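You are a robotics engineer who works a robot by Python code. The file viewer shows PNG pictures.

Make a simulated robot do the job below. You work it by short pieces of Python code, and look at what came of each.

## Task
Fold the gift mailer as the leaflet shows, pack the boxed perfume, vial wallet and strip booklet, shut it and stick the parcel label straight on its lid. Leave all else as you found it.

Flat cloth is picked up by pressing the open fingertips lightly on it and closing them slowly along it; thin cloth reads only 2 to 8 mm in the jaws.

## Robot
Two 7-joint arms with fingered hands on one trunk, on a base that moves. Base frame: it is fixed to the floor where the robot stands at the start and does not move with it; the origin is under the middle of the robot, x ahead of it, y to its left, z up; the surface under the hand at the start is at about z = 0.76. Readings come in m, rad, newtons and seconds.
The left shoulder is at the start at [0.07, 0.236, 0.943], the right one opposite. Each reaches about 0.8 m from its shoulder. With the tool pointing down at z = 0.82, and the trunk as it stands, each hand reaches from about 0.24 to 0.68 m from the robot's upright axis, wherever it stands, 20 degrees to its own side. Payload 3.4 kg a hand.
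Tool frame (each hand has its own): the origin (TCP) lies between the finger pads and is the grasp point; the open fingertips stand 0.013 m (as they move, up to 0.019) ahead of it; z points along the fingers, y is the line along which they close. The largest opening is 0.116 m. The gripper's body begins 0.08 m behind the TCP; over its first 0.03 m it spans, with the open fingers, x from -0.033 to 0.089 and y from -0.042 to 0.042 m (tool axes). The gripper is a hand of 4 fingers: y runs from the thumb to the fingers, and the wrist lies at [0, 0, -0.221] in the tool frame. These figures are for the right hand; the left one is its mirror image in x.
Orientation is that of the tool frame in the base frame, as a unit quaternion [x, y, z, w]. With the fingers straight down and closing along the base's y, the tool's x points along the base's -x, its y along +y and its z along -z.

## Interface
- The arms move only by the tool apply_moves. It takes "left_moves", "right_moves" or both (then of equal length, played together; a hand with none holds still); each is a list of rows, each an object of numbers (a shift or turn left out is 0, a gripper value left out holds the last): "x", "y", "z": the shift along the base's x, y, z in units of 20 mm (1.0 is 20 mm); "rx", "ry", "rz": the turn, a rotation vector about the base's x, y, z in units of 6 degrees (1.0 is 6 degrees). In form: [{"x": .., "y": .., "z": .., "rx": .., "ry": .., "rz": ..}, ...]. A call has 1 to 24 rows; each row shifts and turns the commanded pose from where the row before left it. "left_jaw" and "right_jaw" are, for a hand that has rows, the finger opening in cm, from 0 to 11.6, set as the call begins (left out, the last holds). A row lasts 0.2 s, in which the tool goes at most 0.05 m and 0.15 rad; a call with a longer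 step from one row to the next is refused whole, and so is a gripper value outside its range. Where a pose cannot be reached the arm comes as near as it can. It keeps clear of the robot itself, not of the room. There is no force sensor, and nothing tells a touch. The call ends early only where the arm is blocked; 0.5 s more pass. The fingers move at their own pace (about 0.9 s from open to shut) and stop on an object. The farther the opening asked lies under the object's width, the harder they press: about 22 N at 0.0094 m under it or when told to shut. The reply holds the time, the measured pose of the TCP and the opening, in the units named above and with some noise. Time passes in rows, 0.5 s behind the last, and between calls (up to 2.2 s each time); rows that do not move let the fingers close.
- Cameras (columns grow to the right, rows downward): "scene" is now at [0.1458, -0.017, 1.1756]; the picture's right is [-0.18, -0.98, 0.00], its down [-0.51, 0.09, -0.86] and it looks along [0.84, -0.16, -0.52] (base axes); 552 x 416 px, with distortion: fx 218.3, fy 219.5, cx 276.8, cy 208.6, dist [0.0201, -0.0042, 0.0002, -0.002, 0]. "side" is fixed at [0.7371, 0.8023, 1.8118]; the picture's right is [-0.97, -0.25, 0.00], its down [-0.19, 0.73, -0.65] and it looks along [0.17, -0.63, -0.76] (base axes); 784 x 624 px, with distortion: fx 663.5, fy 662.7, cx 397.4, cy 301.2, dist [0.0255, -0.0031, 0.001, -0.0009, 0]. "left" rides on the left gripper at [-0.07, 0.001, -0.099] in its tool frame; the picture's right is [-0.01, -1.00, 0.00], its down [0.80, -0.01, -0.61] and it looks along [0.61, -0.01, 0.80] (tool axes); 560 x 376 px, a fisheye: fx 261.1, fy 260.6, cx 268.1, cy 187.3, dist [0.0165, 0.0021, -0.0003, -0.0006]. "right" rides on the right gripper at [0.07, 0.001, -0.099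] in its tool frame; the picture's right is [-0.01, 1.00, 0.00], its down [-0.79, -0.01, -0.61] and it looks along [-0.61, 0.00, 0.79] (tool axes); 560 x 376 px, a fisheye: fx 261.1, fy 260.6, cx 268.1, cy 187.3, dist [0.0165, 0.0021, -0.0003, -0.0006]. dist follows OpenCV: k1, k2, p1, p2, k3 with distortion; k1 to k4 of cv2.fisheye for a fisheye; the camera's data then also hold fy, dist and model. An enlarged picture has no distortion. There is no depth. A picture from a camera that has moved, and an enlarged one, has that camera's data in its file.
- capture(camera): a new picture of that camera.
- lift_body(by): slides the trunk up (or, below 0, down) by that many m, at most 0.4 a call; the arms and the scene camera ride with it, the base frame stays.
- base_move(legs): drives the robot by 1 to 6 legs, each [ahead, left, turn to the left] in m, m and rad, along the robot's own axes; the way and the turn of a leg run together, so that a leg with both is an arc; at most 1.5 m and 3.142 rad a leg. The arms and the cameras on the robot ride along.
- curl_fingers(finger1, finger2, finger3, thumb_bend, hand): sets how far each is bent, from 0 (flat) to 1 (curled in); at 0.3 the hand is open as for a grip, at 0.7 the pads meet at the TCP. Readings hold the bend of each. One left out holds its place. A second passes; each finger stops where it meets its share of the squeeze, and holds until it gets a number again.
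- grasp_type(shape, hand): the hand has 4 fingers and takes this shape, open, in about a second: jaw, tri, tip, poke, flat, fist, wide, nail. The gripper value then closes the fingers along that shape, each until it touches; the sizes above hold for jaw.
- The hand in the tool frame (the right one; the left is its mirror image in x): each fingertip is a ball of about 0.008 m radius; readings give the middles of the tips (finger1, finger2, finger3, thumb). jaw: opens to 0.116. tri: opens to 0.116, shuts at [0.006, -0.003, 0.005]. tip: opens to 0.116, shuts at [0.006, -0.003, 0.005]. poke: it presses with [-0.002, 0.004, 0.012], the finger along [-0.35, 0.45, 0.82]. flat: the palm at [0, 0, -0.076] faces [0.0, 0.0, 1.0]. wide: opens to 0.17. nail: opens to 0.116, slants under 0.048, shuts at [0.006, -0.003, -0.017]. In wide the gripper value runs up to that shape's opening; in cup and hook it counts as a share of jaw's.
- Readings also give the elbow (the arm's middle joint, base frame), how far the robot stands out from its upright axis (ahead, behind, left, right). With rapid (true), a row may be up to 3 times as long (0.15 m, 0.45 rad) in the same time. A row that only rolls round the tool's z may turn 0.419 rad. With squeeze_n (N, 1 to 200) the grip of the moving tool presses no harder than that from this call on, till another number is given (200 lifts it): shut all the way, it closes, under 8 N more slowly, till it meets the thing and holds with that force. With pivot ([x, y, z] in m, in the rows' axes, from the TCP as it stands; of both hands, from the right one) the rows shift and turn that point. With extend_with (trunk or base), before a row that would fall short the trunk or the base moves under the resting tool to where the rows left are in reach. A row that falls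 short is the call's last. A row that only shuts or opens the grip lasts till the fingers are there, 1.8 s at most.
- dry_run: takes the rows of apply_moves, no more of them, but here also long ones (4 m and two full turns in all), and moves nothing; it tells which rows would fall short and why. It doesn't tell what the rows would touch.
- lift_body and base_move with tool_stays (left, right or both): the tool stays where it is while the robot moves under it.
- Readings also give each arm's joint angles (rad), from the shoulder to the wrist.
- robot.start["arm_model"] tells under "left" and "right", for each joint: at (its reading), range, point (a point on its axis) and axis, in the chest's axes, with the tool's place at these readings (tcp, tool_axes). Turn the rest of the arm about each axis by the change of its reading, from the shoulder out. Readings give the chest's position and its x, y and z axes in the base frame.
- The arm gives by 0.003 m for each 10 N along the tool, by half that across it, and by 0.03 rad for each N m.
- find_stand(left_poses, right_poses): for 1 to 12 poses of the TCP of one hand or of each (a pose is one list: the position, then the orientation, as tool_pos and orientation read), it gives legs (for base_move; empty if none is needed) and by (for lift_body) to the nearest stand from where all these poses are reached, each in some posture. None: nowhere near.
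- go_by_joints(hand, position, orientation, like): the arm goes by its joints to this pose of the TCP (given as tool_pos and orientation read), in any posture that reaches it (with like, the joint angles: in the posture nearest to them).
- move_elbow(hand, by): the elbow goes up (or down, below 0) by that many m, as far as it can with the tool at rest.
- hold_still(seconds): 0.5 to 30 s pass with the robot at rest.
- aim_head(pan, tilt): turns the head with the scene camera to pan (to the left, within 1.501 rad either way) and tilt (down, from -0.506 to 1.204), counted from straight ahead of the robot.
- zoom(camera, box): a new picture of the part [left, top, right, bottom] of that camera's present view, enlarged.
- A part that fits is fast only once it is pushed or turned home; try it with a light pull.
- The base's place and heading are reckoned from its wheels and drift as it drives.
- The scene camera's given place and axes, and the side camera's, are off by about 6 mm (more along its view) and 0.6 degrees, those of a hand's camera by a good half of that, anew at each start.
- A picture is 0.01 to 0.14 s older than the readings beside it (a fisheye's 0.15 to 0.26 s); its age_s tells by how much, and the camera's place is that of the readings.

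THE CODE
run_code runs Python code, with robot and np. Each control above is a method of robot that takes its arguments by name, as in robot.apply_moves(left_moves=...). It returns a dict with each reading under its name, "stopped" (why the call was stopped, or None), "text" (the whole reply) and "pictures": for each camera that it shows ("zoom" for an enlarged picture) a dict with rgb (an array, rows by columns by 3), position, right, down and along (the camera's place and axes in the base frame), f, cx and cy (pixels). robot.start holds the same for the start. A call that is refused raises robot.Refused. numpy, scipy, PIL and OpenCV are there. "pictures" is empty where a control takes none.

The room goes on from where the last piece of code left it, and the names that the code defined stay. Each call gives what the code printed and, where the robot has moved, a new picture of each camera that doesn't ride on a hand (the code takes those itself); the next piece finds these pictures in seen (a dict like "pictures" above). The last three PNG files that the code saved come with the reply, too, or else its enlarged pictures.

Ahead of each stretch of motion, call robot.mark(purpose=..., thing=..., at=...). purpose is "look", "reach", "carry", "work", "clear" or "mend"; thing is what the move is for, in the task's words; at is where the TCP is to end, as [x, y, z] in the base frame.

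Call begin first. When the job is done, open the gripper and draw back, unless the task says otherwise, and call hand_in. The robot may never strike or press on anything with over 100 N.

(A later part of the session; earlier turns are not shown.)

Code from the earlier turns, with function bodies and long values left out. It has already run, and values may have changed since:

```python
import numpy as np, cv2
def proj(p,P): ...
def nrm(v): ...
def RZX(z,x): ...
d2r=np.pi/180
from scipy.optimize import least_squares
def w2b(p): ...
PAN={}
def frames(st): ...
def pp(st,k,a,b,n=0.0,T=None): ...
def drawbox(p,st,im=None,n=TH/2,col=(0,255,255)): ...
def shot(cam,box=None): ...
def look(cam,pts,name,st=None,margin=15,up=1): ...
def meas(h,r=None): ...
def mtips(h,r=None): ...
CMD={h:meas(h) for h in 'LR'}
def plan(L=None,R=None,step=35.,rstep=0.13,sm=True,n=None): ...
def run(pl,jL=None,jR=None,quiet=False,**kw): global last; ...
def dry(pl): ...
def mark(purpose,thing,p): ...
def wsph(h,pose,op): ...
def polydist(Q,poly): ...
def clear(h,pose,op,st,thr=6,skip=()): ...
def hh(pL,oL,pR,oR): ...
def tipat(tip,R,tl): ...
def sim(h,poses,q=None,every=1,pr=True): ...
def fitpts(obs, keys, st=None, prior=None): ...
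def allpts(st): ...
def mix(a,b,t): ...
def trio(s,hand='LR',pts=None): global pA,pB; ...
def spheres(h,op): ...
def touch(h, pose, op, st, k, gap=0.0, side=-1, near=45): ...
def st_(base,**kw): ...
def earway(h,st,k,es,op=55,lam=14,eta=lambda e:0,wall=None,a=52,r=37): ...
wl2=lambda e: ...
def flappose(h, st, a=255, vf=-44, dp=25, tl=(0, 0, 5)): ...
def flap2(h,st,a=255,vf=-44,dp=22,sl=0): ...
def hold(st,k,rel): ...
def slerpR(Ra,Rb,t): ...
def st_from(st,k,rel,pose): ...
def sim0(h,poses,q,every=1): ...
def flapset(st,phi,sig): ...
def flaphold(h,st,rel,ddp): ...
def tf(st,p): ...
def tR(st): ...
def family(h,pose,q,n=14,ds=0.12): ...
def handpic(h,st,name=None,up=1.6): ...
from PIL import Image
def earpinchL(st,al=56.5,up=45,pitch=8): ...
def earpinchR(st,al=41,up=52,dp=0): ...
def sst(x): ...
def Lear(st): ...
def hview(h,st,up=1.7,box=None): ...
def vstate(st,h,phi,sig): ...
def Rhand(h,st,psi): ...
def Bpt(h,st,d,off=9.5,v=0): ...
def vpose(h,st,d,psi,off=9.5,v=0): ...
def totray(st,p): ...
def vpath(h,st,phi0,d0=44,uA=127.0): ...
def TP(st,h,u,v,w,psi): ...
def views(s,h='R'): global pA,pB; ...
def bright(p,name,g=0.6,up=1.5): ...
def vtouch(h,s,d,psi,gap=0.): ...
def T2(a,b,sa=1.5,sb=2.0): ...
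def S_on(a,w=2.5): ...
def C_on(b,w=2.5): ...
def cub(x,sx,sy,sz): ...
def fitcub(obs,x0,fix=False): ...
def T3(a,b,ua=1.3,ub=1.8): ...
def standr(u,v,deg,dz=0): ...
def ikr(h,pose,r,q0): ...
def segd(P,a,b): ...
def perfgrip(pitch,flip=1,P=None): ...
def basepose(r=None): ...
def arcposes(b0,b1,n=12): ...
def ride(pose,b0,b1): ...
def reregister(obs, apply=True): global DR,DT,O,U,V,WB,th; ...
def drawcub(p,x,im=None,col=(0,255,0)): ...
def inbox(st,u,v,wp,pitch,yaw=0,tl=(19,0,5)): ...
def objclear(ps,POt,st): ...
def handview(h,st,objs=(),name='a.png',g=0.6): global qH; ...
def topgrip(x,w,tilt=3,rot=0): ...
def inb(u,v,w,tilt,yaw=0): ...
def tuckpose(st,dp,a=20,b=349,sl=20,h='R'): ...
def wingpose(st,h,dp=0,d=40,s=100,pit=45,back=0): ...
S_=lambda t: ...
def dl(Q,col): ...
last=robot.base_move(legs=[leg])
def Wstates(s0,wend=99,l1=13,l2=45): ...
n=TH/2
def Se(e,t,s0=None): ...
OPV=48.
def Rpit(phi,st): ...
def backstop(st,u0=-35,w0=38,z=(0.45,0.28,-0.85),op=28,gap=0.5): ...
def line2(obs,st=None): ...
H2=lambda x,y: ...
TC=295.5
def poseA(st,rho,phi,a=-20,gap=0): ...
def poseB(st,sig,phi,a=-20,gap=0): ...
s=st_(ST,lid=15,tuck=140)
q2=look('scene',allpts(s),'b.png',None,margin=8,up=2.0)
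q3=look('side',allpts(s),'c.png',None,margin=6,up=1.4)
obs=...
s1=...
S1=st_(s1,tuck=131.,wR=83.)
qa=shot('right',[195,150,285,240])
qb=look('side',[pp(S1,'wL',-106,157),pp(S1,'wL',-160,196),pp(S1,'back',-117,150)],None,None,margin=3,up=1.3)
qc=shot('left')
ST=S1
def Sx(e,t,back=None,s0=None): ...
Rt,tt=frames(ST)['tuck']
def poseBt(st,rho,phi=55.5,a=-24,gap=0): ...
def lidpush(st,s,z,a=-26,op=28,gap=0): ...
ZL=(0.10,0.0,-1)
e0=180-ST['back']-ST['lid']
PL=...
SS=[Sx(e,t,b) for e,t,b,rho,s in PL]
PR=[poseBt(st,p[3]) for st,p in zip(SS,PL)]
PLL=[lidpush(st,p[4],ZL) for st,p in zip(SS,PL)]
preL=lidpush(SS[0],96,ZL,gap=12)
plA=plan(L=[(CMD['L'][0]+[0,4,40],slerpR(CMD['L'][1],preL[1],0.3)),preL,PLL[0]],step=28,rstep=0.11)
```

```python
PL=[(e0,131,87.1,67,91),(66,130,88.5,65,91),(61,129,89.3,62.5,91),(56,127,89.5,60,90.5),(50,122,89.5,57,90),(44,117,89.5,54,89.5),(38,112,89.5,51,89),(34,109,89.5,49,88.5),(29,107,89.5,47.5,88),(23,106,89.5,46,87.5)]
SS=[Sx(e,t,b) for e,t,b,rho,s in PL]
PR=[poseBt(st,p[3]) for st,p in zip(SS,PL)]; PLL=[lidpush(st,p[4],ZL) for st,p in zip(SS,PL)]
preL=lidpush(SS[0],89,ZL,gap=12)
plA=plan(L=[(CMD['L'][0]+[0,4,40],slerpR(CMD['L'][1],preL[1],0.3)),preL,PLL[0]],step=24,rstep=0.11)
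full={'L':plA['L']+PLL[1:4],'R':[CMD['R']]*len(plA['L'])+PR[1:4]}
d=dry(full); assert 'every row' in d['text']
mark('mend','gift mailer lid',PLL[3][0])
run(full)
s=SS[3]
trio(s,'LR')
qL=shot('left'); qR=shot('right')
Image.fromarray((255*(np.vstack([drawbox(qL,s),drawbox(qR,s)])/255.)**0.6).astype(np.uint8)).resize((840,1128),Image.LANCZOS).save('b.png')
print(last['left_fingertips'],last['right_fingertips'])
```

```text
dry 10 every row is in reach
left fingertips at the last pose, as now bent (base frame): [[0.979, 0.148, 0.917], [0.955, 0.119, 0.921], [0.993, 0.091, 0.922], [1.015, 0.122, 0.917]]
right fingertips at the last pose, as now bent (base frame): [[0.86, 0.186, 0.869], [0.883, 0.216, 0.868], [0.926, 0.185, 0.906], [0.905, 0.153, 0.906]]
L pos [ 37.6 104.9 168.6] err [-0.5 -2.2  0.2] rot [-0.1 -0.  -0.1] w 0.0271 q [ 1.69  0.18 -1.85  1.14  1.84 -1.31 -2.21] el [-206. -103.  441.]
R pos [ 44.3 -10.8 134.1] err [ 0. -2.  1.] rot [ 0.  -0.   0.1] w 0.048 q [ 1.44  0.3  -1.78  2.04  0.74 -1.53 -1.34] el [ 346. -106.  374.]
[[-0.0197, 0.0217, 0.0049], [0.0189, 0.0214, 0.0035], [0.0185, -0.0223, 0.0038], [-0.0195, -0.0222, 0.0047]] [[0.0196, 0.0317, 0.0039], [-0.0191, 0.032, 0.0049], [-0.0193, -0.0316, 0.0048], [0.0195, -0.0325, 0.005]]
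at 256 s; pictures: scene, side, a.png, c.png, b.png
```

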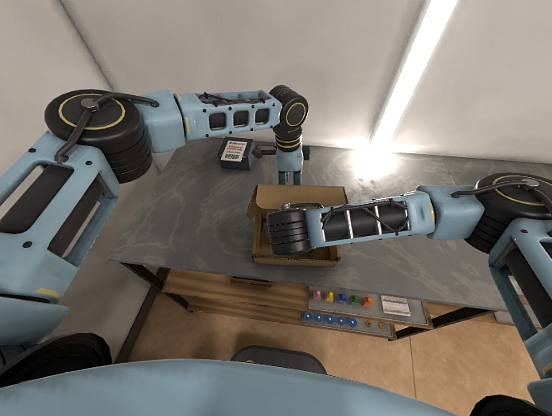

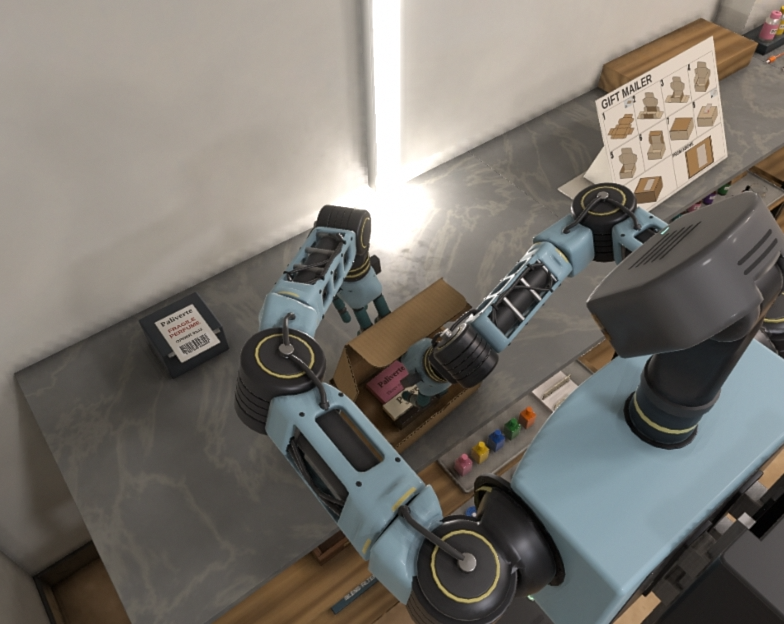

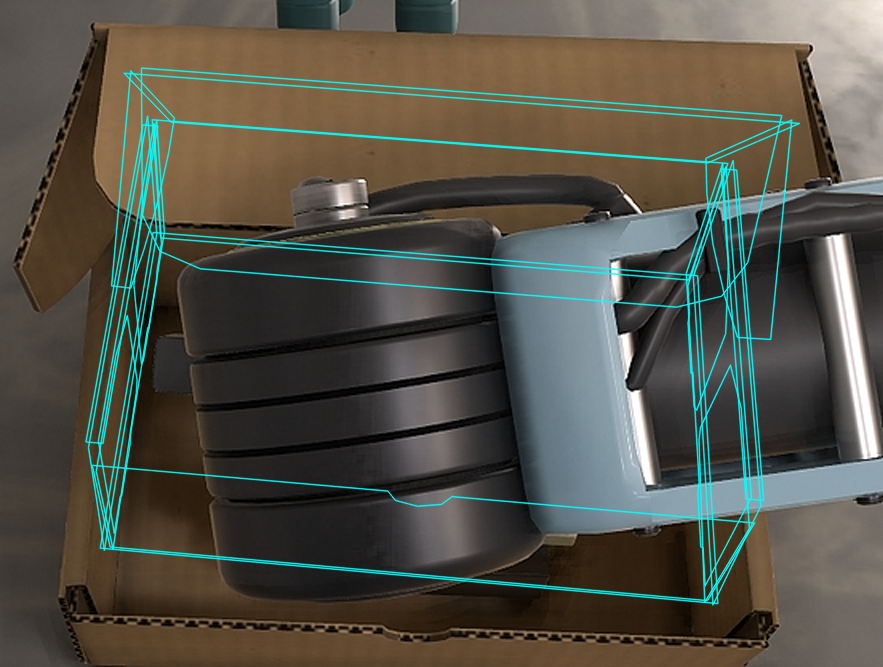

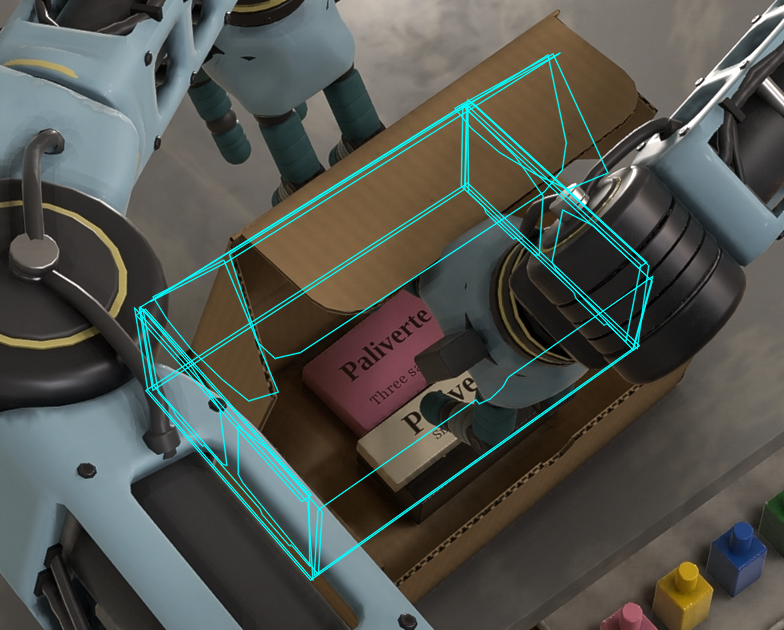

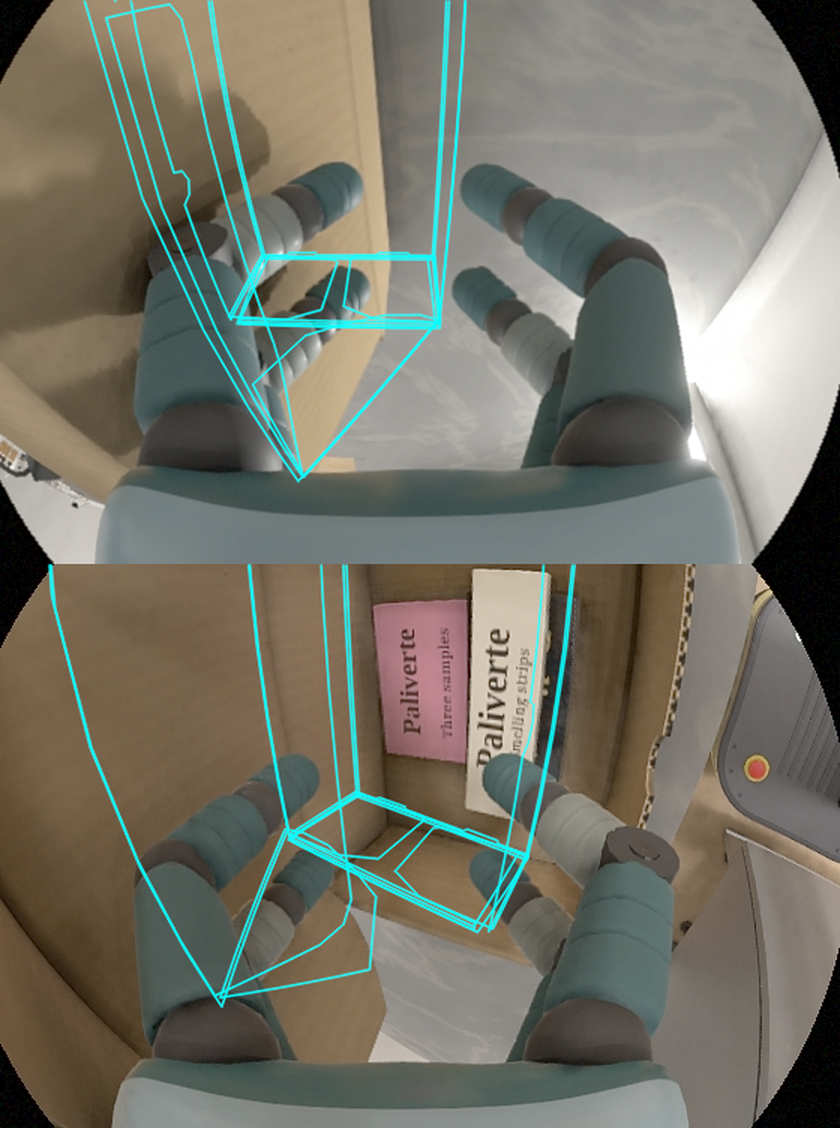

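```python
s=st_(ST,v=12,yaw=3.5,tuck=90,lid=18,wL=70,wR=75)
q1=look('side',[pp(s,'lid',-106,300),pp(s,'base',-117,75),pp(s,'wL',-175,219),pp(s,'wL',-175,269),pp(s,'base',-117,0)],'a.png',None,margin=6,up=1.3)
q2=look('scene',allpts(s),'b.png',None,margin=8,up=2.0)
q3=look('side',allpts(s),'c.png',None,margin=6,up=1.4)
```

```text
at 256 s; pictures: a.png, b.png, c.png
```

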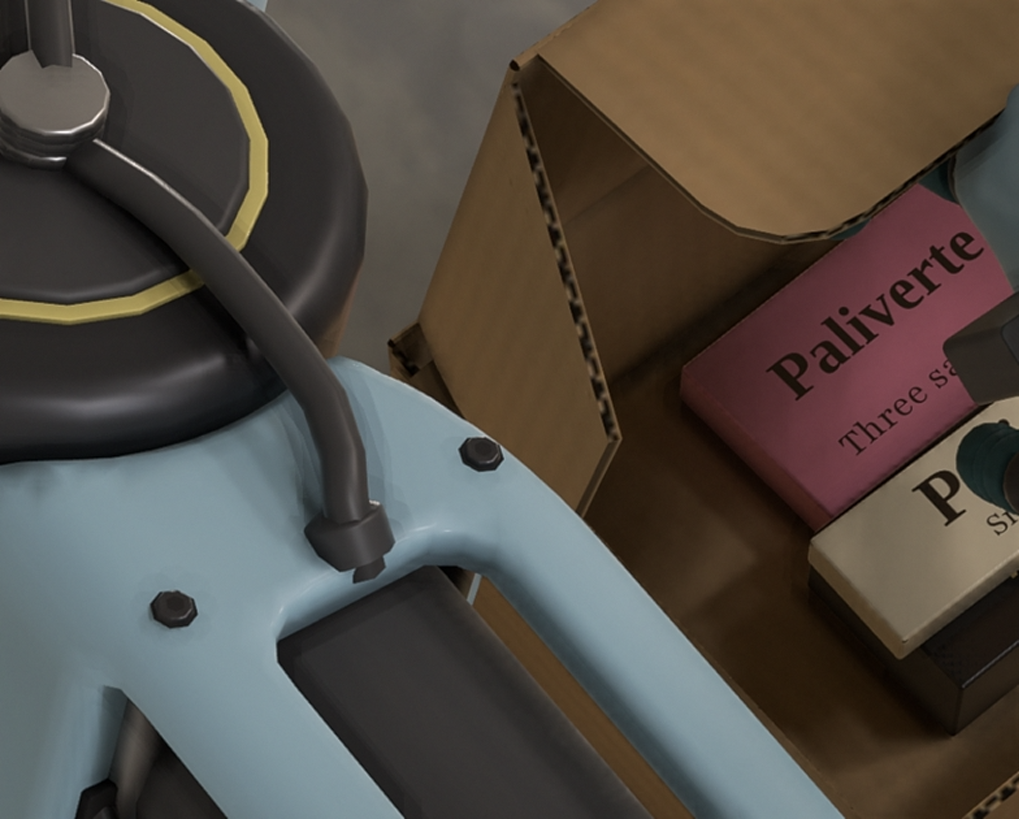

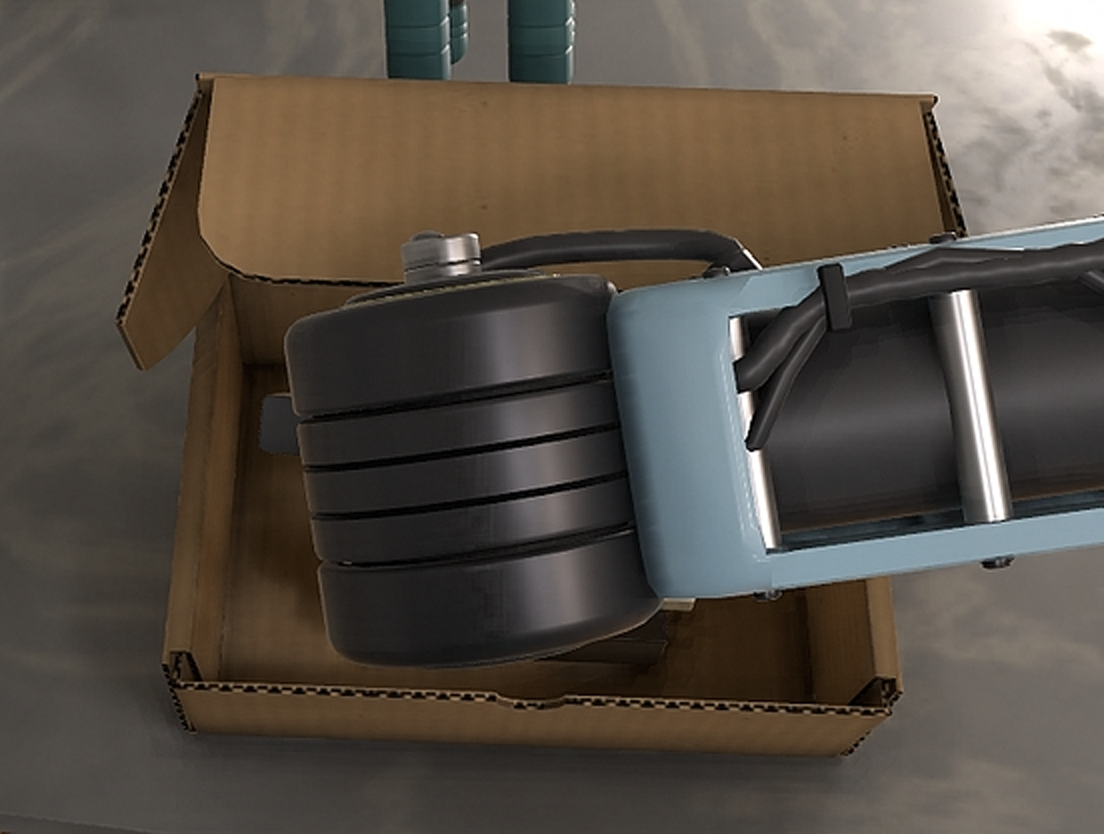

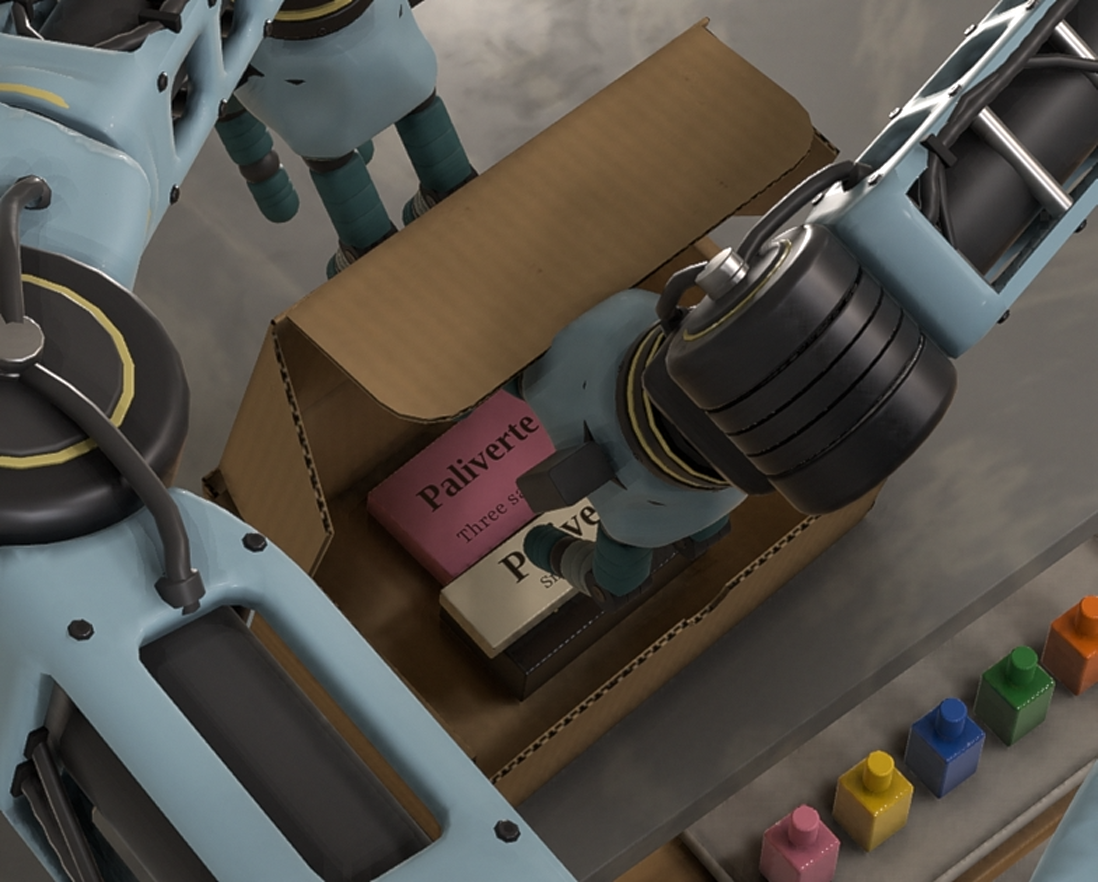

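```python
obs=[(q3,(274,322),'lid',-106,297,0),(q3,(708,21),'lid',106,297,0),(q3,(332,535),'wL',-175,269,0),(q3,(836,150),'wR',175,269,0),
(q3,(206,480),'back',-113.5,154,0),(q3,(431,418),'tuck',-81,372.5,-n),(q3,(714,607),'front',0,-141.5,0),
(q2,(199,77),'lid',-106,297,0),(q2,(935,98),'lid',106,297,0),(q2,(118,322),'wL',-175,269,0),(q2,(143,370),'wL',-175,219,0),
(q2,(168,682),'front',-113.5,-152.5,0),(q2,(893,712),'front',113.5,-152.5,0),(q2,(187,730),'base',-117,-75.5,-n),(q2,(845,755),'base',117,-75.5,-n),(q2,(531,706),'front',0,-141.5,0),(q2,(268,281),'tuck',-81,372.5,0),(q2,(240,362),'base',-109,74,n)]
s1=fitpts(obs,['u','v','w','pitch','yaw','front','back','lid','wL','wR','tuck'],s,prior=np.array([.01,.01,.05,.05,.01,.3,.2,.01,.01,.01,.01]))
Image.fromarray(drawbox(q2,s1)).save('b.png'); Image.fromarray(drawbox(q3,s1)).save('c.png')
qL=shot('left'); qR=shot('right')
Image.fromarray((255*(np.vstack([drawbox(qL,s1),drawbox(qR,s1)])/255.)**0.6).astype(np.uint8)).resize((840,1128),Image.LANCZOS).save('a.png')
print(clear('R',meas('R'),48,s1,15),clear('L',meas('L'),28,s1,12))
print([pp(s1,'base',a,b,-n).round(1) for a in (-117,117) for b in (-75.5,75.5)])
```

```text
{'u': 63.8, 'v': 10.6, 'w': 14.4, 'pitch': 1.8, 'yaw': 4.7, 'front': 78.8, 'back': 89.8, 'lid': 15.3, 'wL': 73.1, 'wR': 70.5, 'tuck': 70.5} res [-3.6  0.6 -2.2  0.6 -1.8 -1.8  0.8  0.5 -1.2  1.3 11.1 -1.7 -2.6  1.8 -0.1 -0.8 -0.9  0.5  1.4 -1.5  0.6 -0.9  0.1 -0.1  0.9  0.5 -1.4 -1.1  1.3  0.4 -1.
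 -0.6 -1.5  0.7  0.8  1.5]
{'tuck': (-4.5, 'palm')} {'lid': (-1.3, 'fing')}
[array([-46.6, -74.2,  12.1]), array([-59.1,  76.2,  16.8]), array([186.6, -54.9,  12.1]), array([174.1,  95.5,  16.8])]
at 256 s; pictures: b.png, c.png, a.png
```

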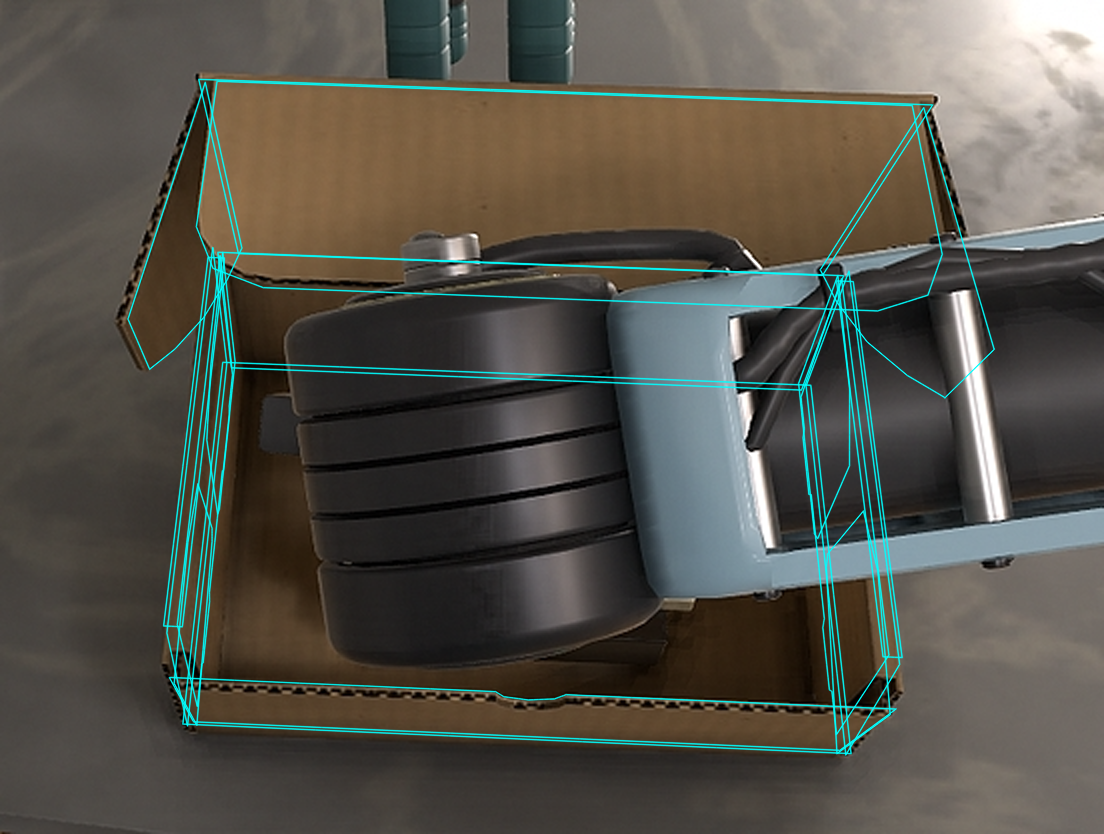

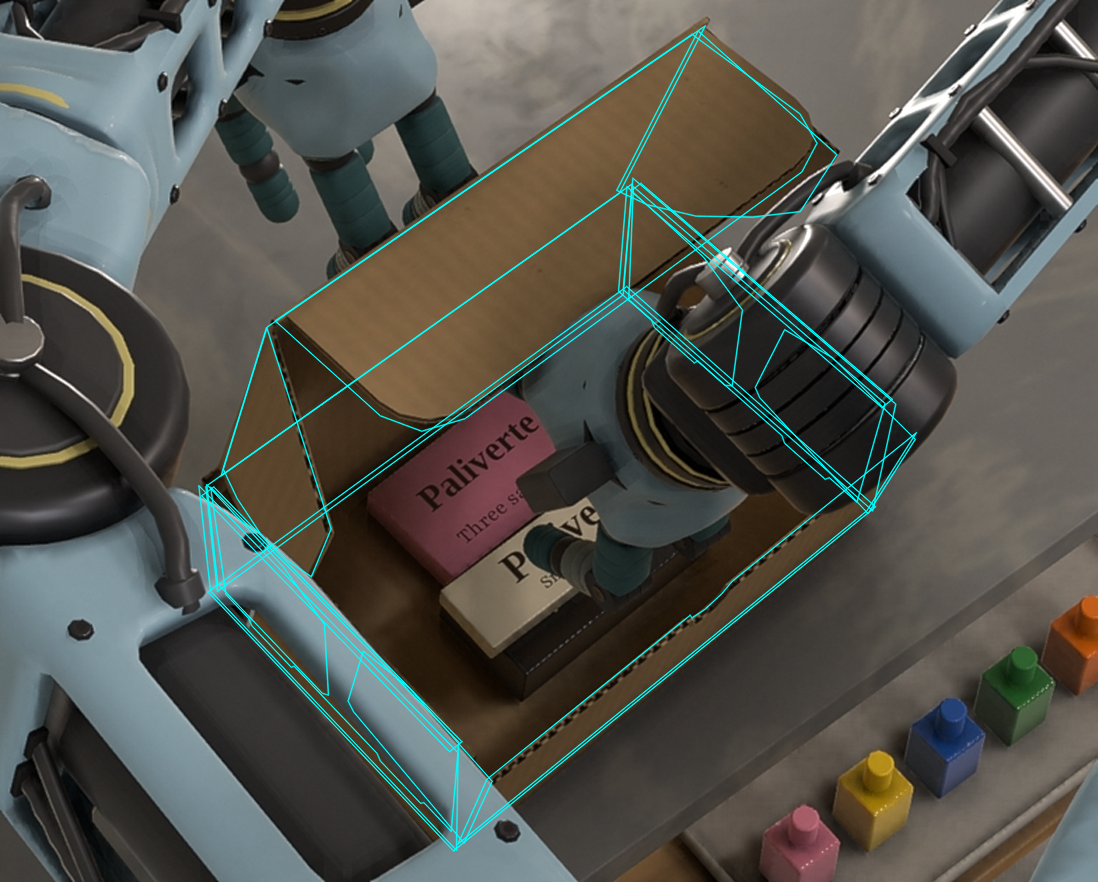

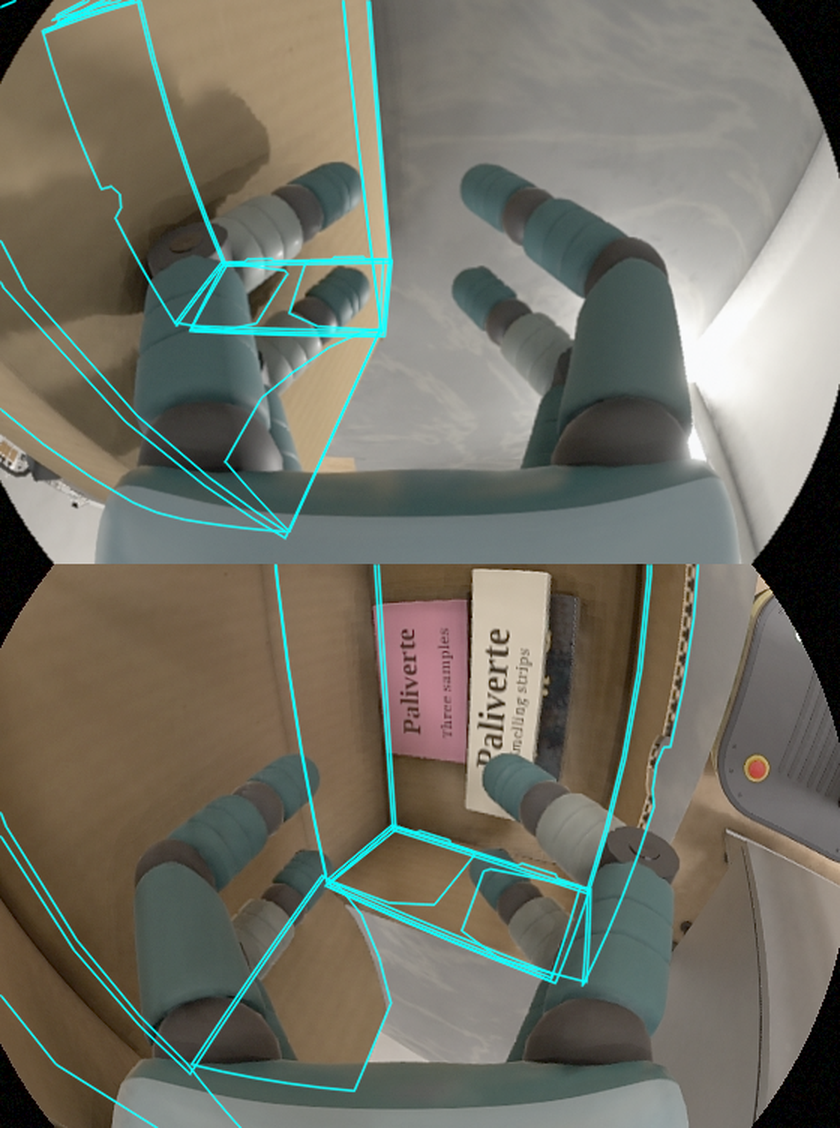

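```python
def fittip(obs,keys,st,prior):
    st=dict(st); x0=np.array([st[k] for k in keys],float)
    def mk(x):
        s=dict(st); s.update(zip(keys,map(float,x))); s['w']=2.5+75.5*abs(np.sin(s['pitch']*d2r)); return s
    def f(x):
        s=mk(x); T=frames(s); o=[]
        for p,uv,k,a,b,nn in obs:
            Q=w2b(pp(s,k,a,b,nn,T)); o+=list((proj(p,Q)[0]-uv)*((Q-p['position'])@p['along'])/p['f']*1000)
        return np.r_[o,(x-x0)*prior]
    so=least_squares(f,x0,loss='soft_l1',f_scale=1.5); s=mk(so.x); print({k:round(s[k],1) for k in keys},'res',so.fun[:2*len(obs)].round(1)); return s
obs2=[o for o in obs if o[2]!='tuck']+[(q3,(400,416),'tuck',-95,366.5,-n),(q2,(215,258),'tuck',-95,366.5,0),(q2,(165,656),'outL',-196,-75.5,-n),(q2,(902,686),'outR',196,-75.5,-n)]
s1=fittip(obs2,['u','v','pitch','yaw','front','back','lid','wL','wR','tuck'],st_(s1,pitch=6.,front=85.,back=87.),np.array([.01,.01,.01,.01,.3,.1,.01,.01,.01,.01]))
Image.fromarray(drawbox(q2,s1)).save('b.png'); Image.fromarray(drawbox(q3,s1)).save('c.png')
Image.fromarray((255*(np.vstack([drawbox(qL,s1),drawbox(qR,s1)])/255.)**0.6).astype(np.uint8)).resize((840,1128),Image.LANCZOS).save('a.png')
print(clear('R',meas('R'),48,s1,15),clear('L',meas('L'),28,s1,12))
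print([pp(s1,'base',a,b,-n).round(1) for a in (-117,117) for b in (-75.5,75.5)])
```

```text
{'u': 64.3, 'v': 13.3, 'pitch': 6.3, 'yaw': 5.2, 'front': 84.1, 'back': 87.1, 'lid': 14.2, 'wL': 72.1, 'wR': 71.6, 'tuck': 65.8} res [-1.5  1.  -0.9 -0.1 -0.7 -0.9  1.3  0.7 -0.5  0.7 -4.9  3.4 -0.   0.2  0.2  0.3  0.8 -0.4 -0.1 -0.4  2.7  0.9 -0.5 -0.4  0.9  0.6  0.1  0.3 -0.3 -0.4  0.9
 -0.8  9.1  0.2 -0.4 -0.4 -0.8  0.6  1.4 -0.4]
{'tuck': (-4.5, 'palm')} {'lid': (-0.2, 'fing')}
[array([-45.5, -71.8,   2.5]), array([-59. ,  77.7,  19.1]), array([187.5, -50.7,   2.5]), array([174. ,  98.7,  19.1])]
at 256 s; pictures: b.png, c.png, a.png
```

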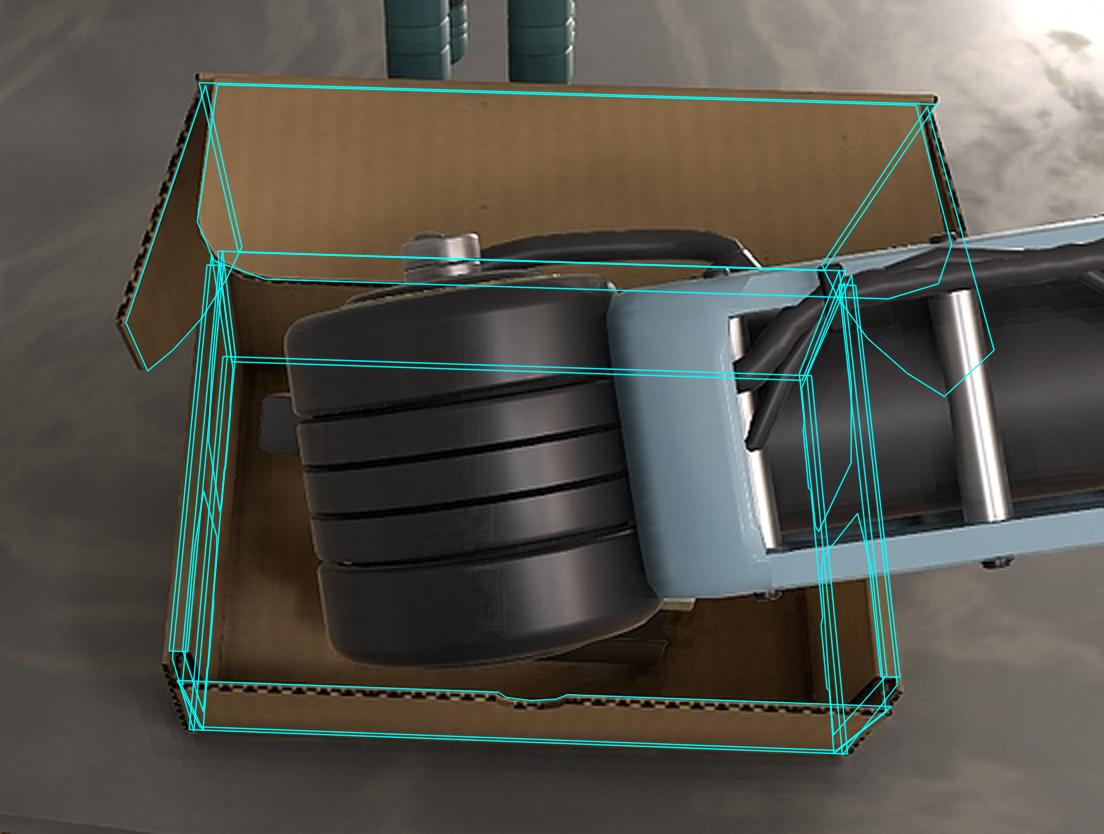

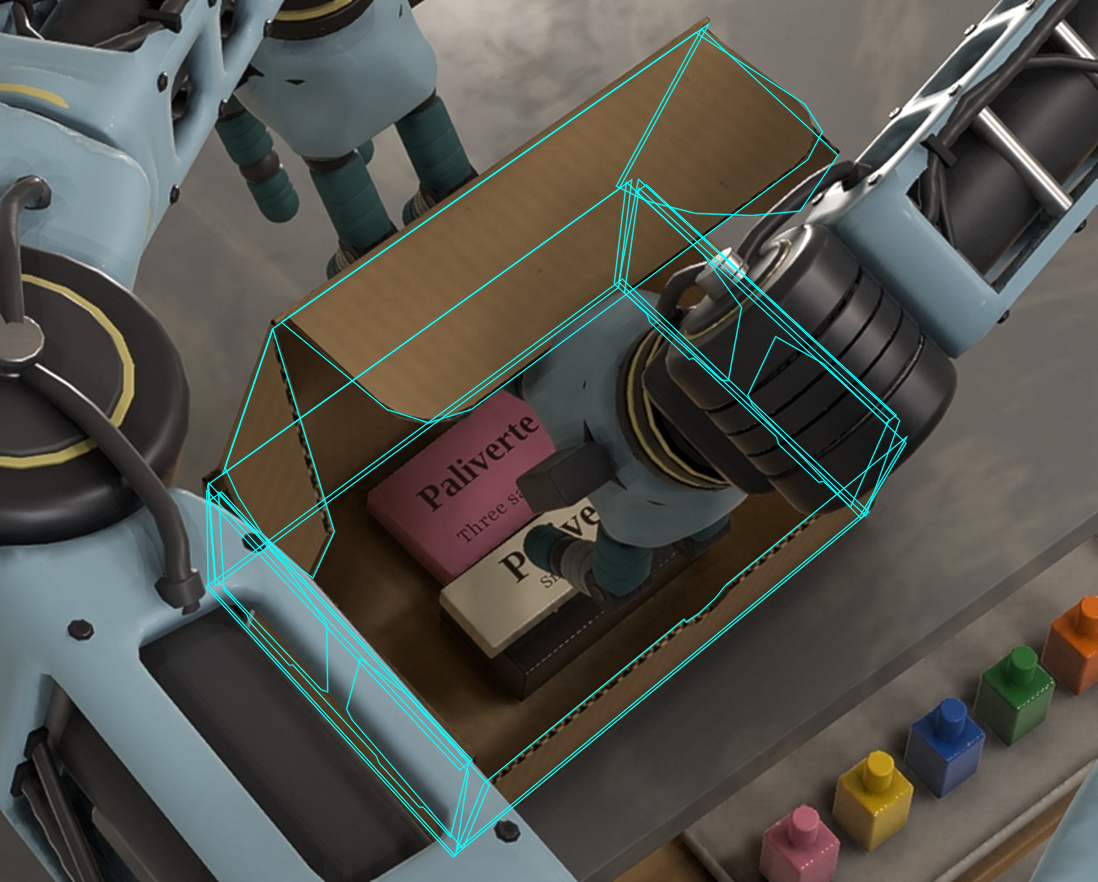

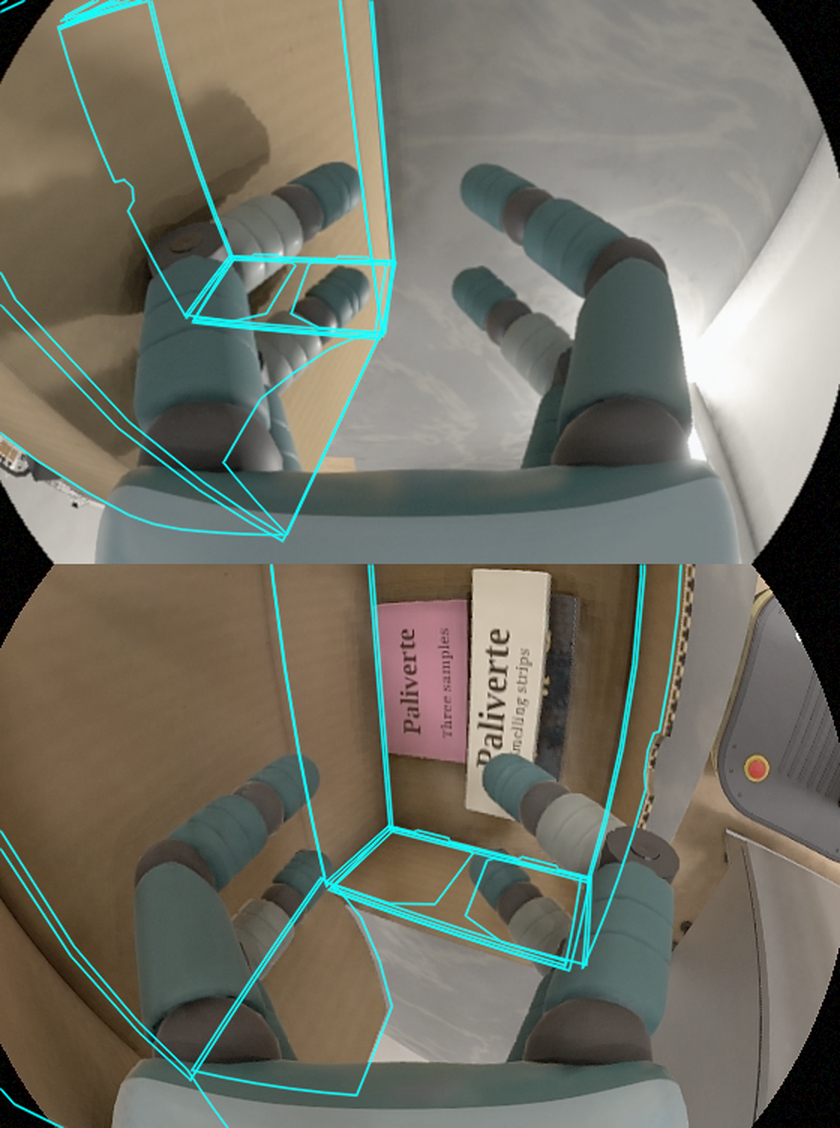

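```python
ST=s1
Sflat=st_(ST,pitch=0,w=2.5,v=13.8,lid=18,tuck=60,wL=60,wR=60)
Stgt=st_(Sflat,v=62,yaw=0,u=64)
RL=wingpose(Stgt,'L',10)[1]
L0=CMD['L']; R0=CMD['R']
Rp=Rpit(68,Sflat)
wl=[(L0[0]+[0,8,0],L0[1]),(L0[0]+[-1,17,0],L0[1]),(L0[0]+[-3,27,1],L0[1]),(L0[0]+[-14,38,3],L0[1])]
wr=[(R0[0]+[0,-4,0],R0[1]),(R0[0]+[0,-10,-1],R0[1]),(R0[0]+[2,-19,-2],R0[1]),(R0[0]+[5,-30,-3],slerpR(R0[1],Rp,0.15))]
sv=dict(CMD); CMD['L']=wl[-1]; CMD['R']=wr[-1]
p2=plan(L=[(np.array([-70,160,185.]),slerpR(L0[1],RL,0.15)),(np.array([-160,120,190.]),slerpR(L0[1],RL,0.45))],R=[(np.array([64,-62,122.]),slerpR(R0[1],Rp,0.8)),(np.array([70,-66,105.]),Rp)],step=32,rstep=0.12)
CMD.update(sv)
pl={'L':wl+p2['L'],'R':wr+p2['R']}
for h,op in (('L',28),('R',48)): print(h,len(pl[h]),[(i,c) for i,c in enumerate([clear(h,ps,op,Sflat,12) for ps in pl[h]]) if c]); Q=sim(h,pl[h],every=4)
d=dry(pl)
```

```text
L 11 [(0, {'lid': (-0.3, 'fing'), 'tuck': (9.3, 'fing')}), (1, {'lid': (8.5, 'fing')})]
0 [ 1.65  0.15 -1.81  1.05  1.82 -1.34 -2.25] m 0.55 el [-195. -101.  431.] 
4 [ 1.6   0.23 -1.7   0.97  1.73 -1.37 -2.34] m 0.63 el [-215. -103.  418.] 
8 [ 1.55  0.79 -1.61  1.51  1.6  -1.13 -2.09] m 0.87 el [-354. -163.  410.] 
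10 [ 1.49  1.05 -1.57  1.76  1.51 -0.97 -1.93] m 0.76 el [-404. -217.  402.] 
R 11 [(0, {'tuck': (9.8, 'palm')})]
0 [ 1.44  0.3  -1.79  2.03  0.75 -1.53 -1.34] m 0.48 el [ 346. -106.  373.] 
4 [ 1.46  0.33 -1.81  2.12  0.8  -1.53 -1.3 ] m 0.39 el [ 352. -107.  378.] 
8 [ 1.47  0.38 -1.81  2.15  0.91 -1.47 -1.35] m 0.36 el [ 367. -110.  382.] 
10 [ 1.46  0.4  -1.83  2.14  0.92 -1.43 -1.38] m 0.37 el [ 373. -112.  377.] 
dry 11 every row is in reach
left fingertips at the last pose, as now bent (base frame): [[1.1, 0.285, 0.928], [1.094, 0.253, 0.947], [1.137, 0.249, 0.955], [1.143, 0.281, 0.936]]
right fingertips at the last pose, as now bent (base frame): [[0.796, 0.201, 0.847], [0.817, 0.232, 0.846], [0.867, 0.2, 0.87], [0.846, 0.168, 0.87]]
at 256 s; pictures: scene, side
```

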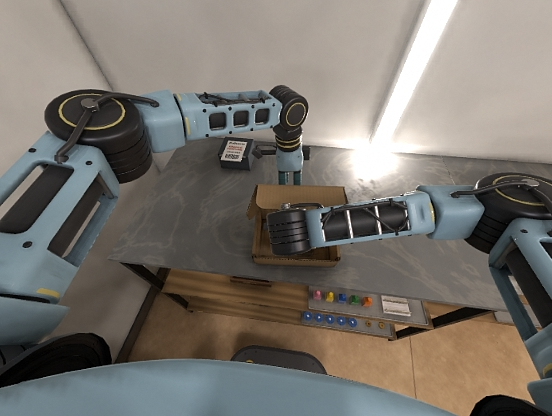

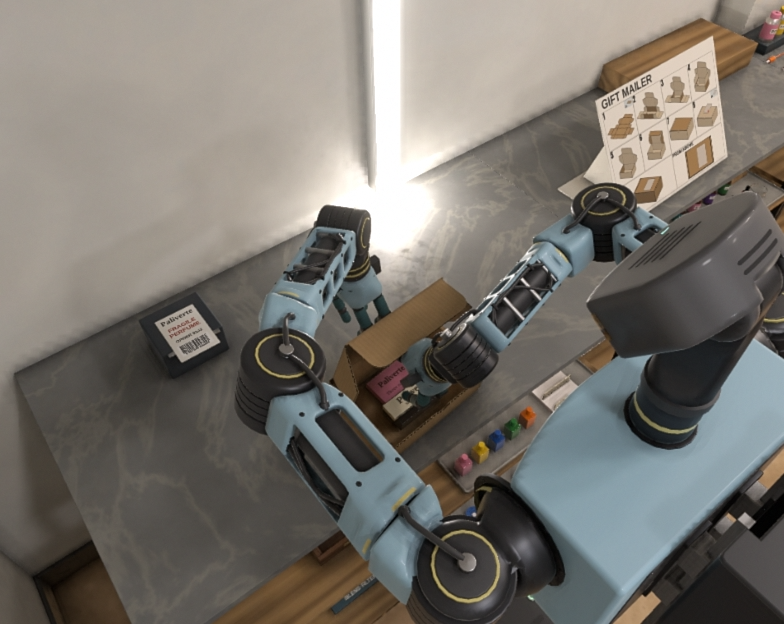

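```python
mark('mend','gift mailer',pl['R'][-1][0])
run(pl)
s=Sflat
q2=look('scene',allpts(s),'b.png',None,margin=8,up=2.0)
q3=look('side',allpts(s),'c.png',None,margin=6,up=1.4)
qL=shot('left'); qR=shot('right')
Image.fromarray((255*(np.vstack([drawbox(qL,s),drawbox(qR,s)])/255.)**0.6).astype(np.uint8)).resize((840,1128),Image.LANCZOS).save('a.png')
```

```text
L pos [-160.9  118.6  189.2] err [-0.9 -1.4 -0.8] rot [-0.2  0.1  0.2] w 0.0271 q [ 1.74  1.04 -1.88  1.77  1.61 -0.86 -1.92] el [-404. -217.  434.]
R pos [ 69.3 -67.  108.2] err [-0.7 -1.   3.2] rot [-0.1  0.2 -0.1] w 0.048 q [ 1.38  0.42 -1.77  2.15  0.88 -1.49 -1.41] el [ 378. -119.  359.]
at 259 s; pictures: scene, side, b.png, c.png, a.png
```

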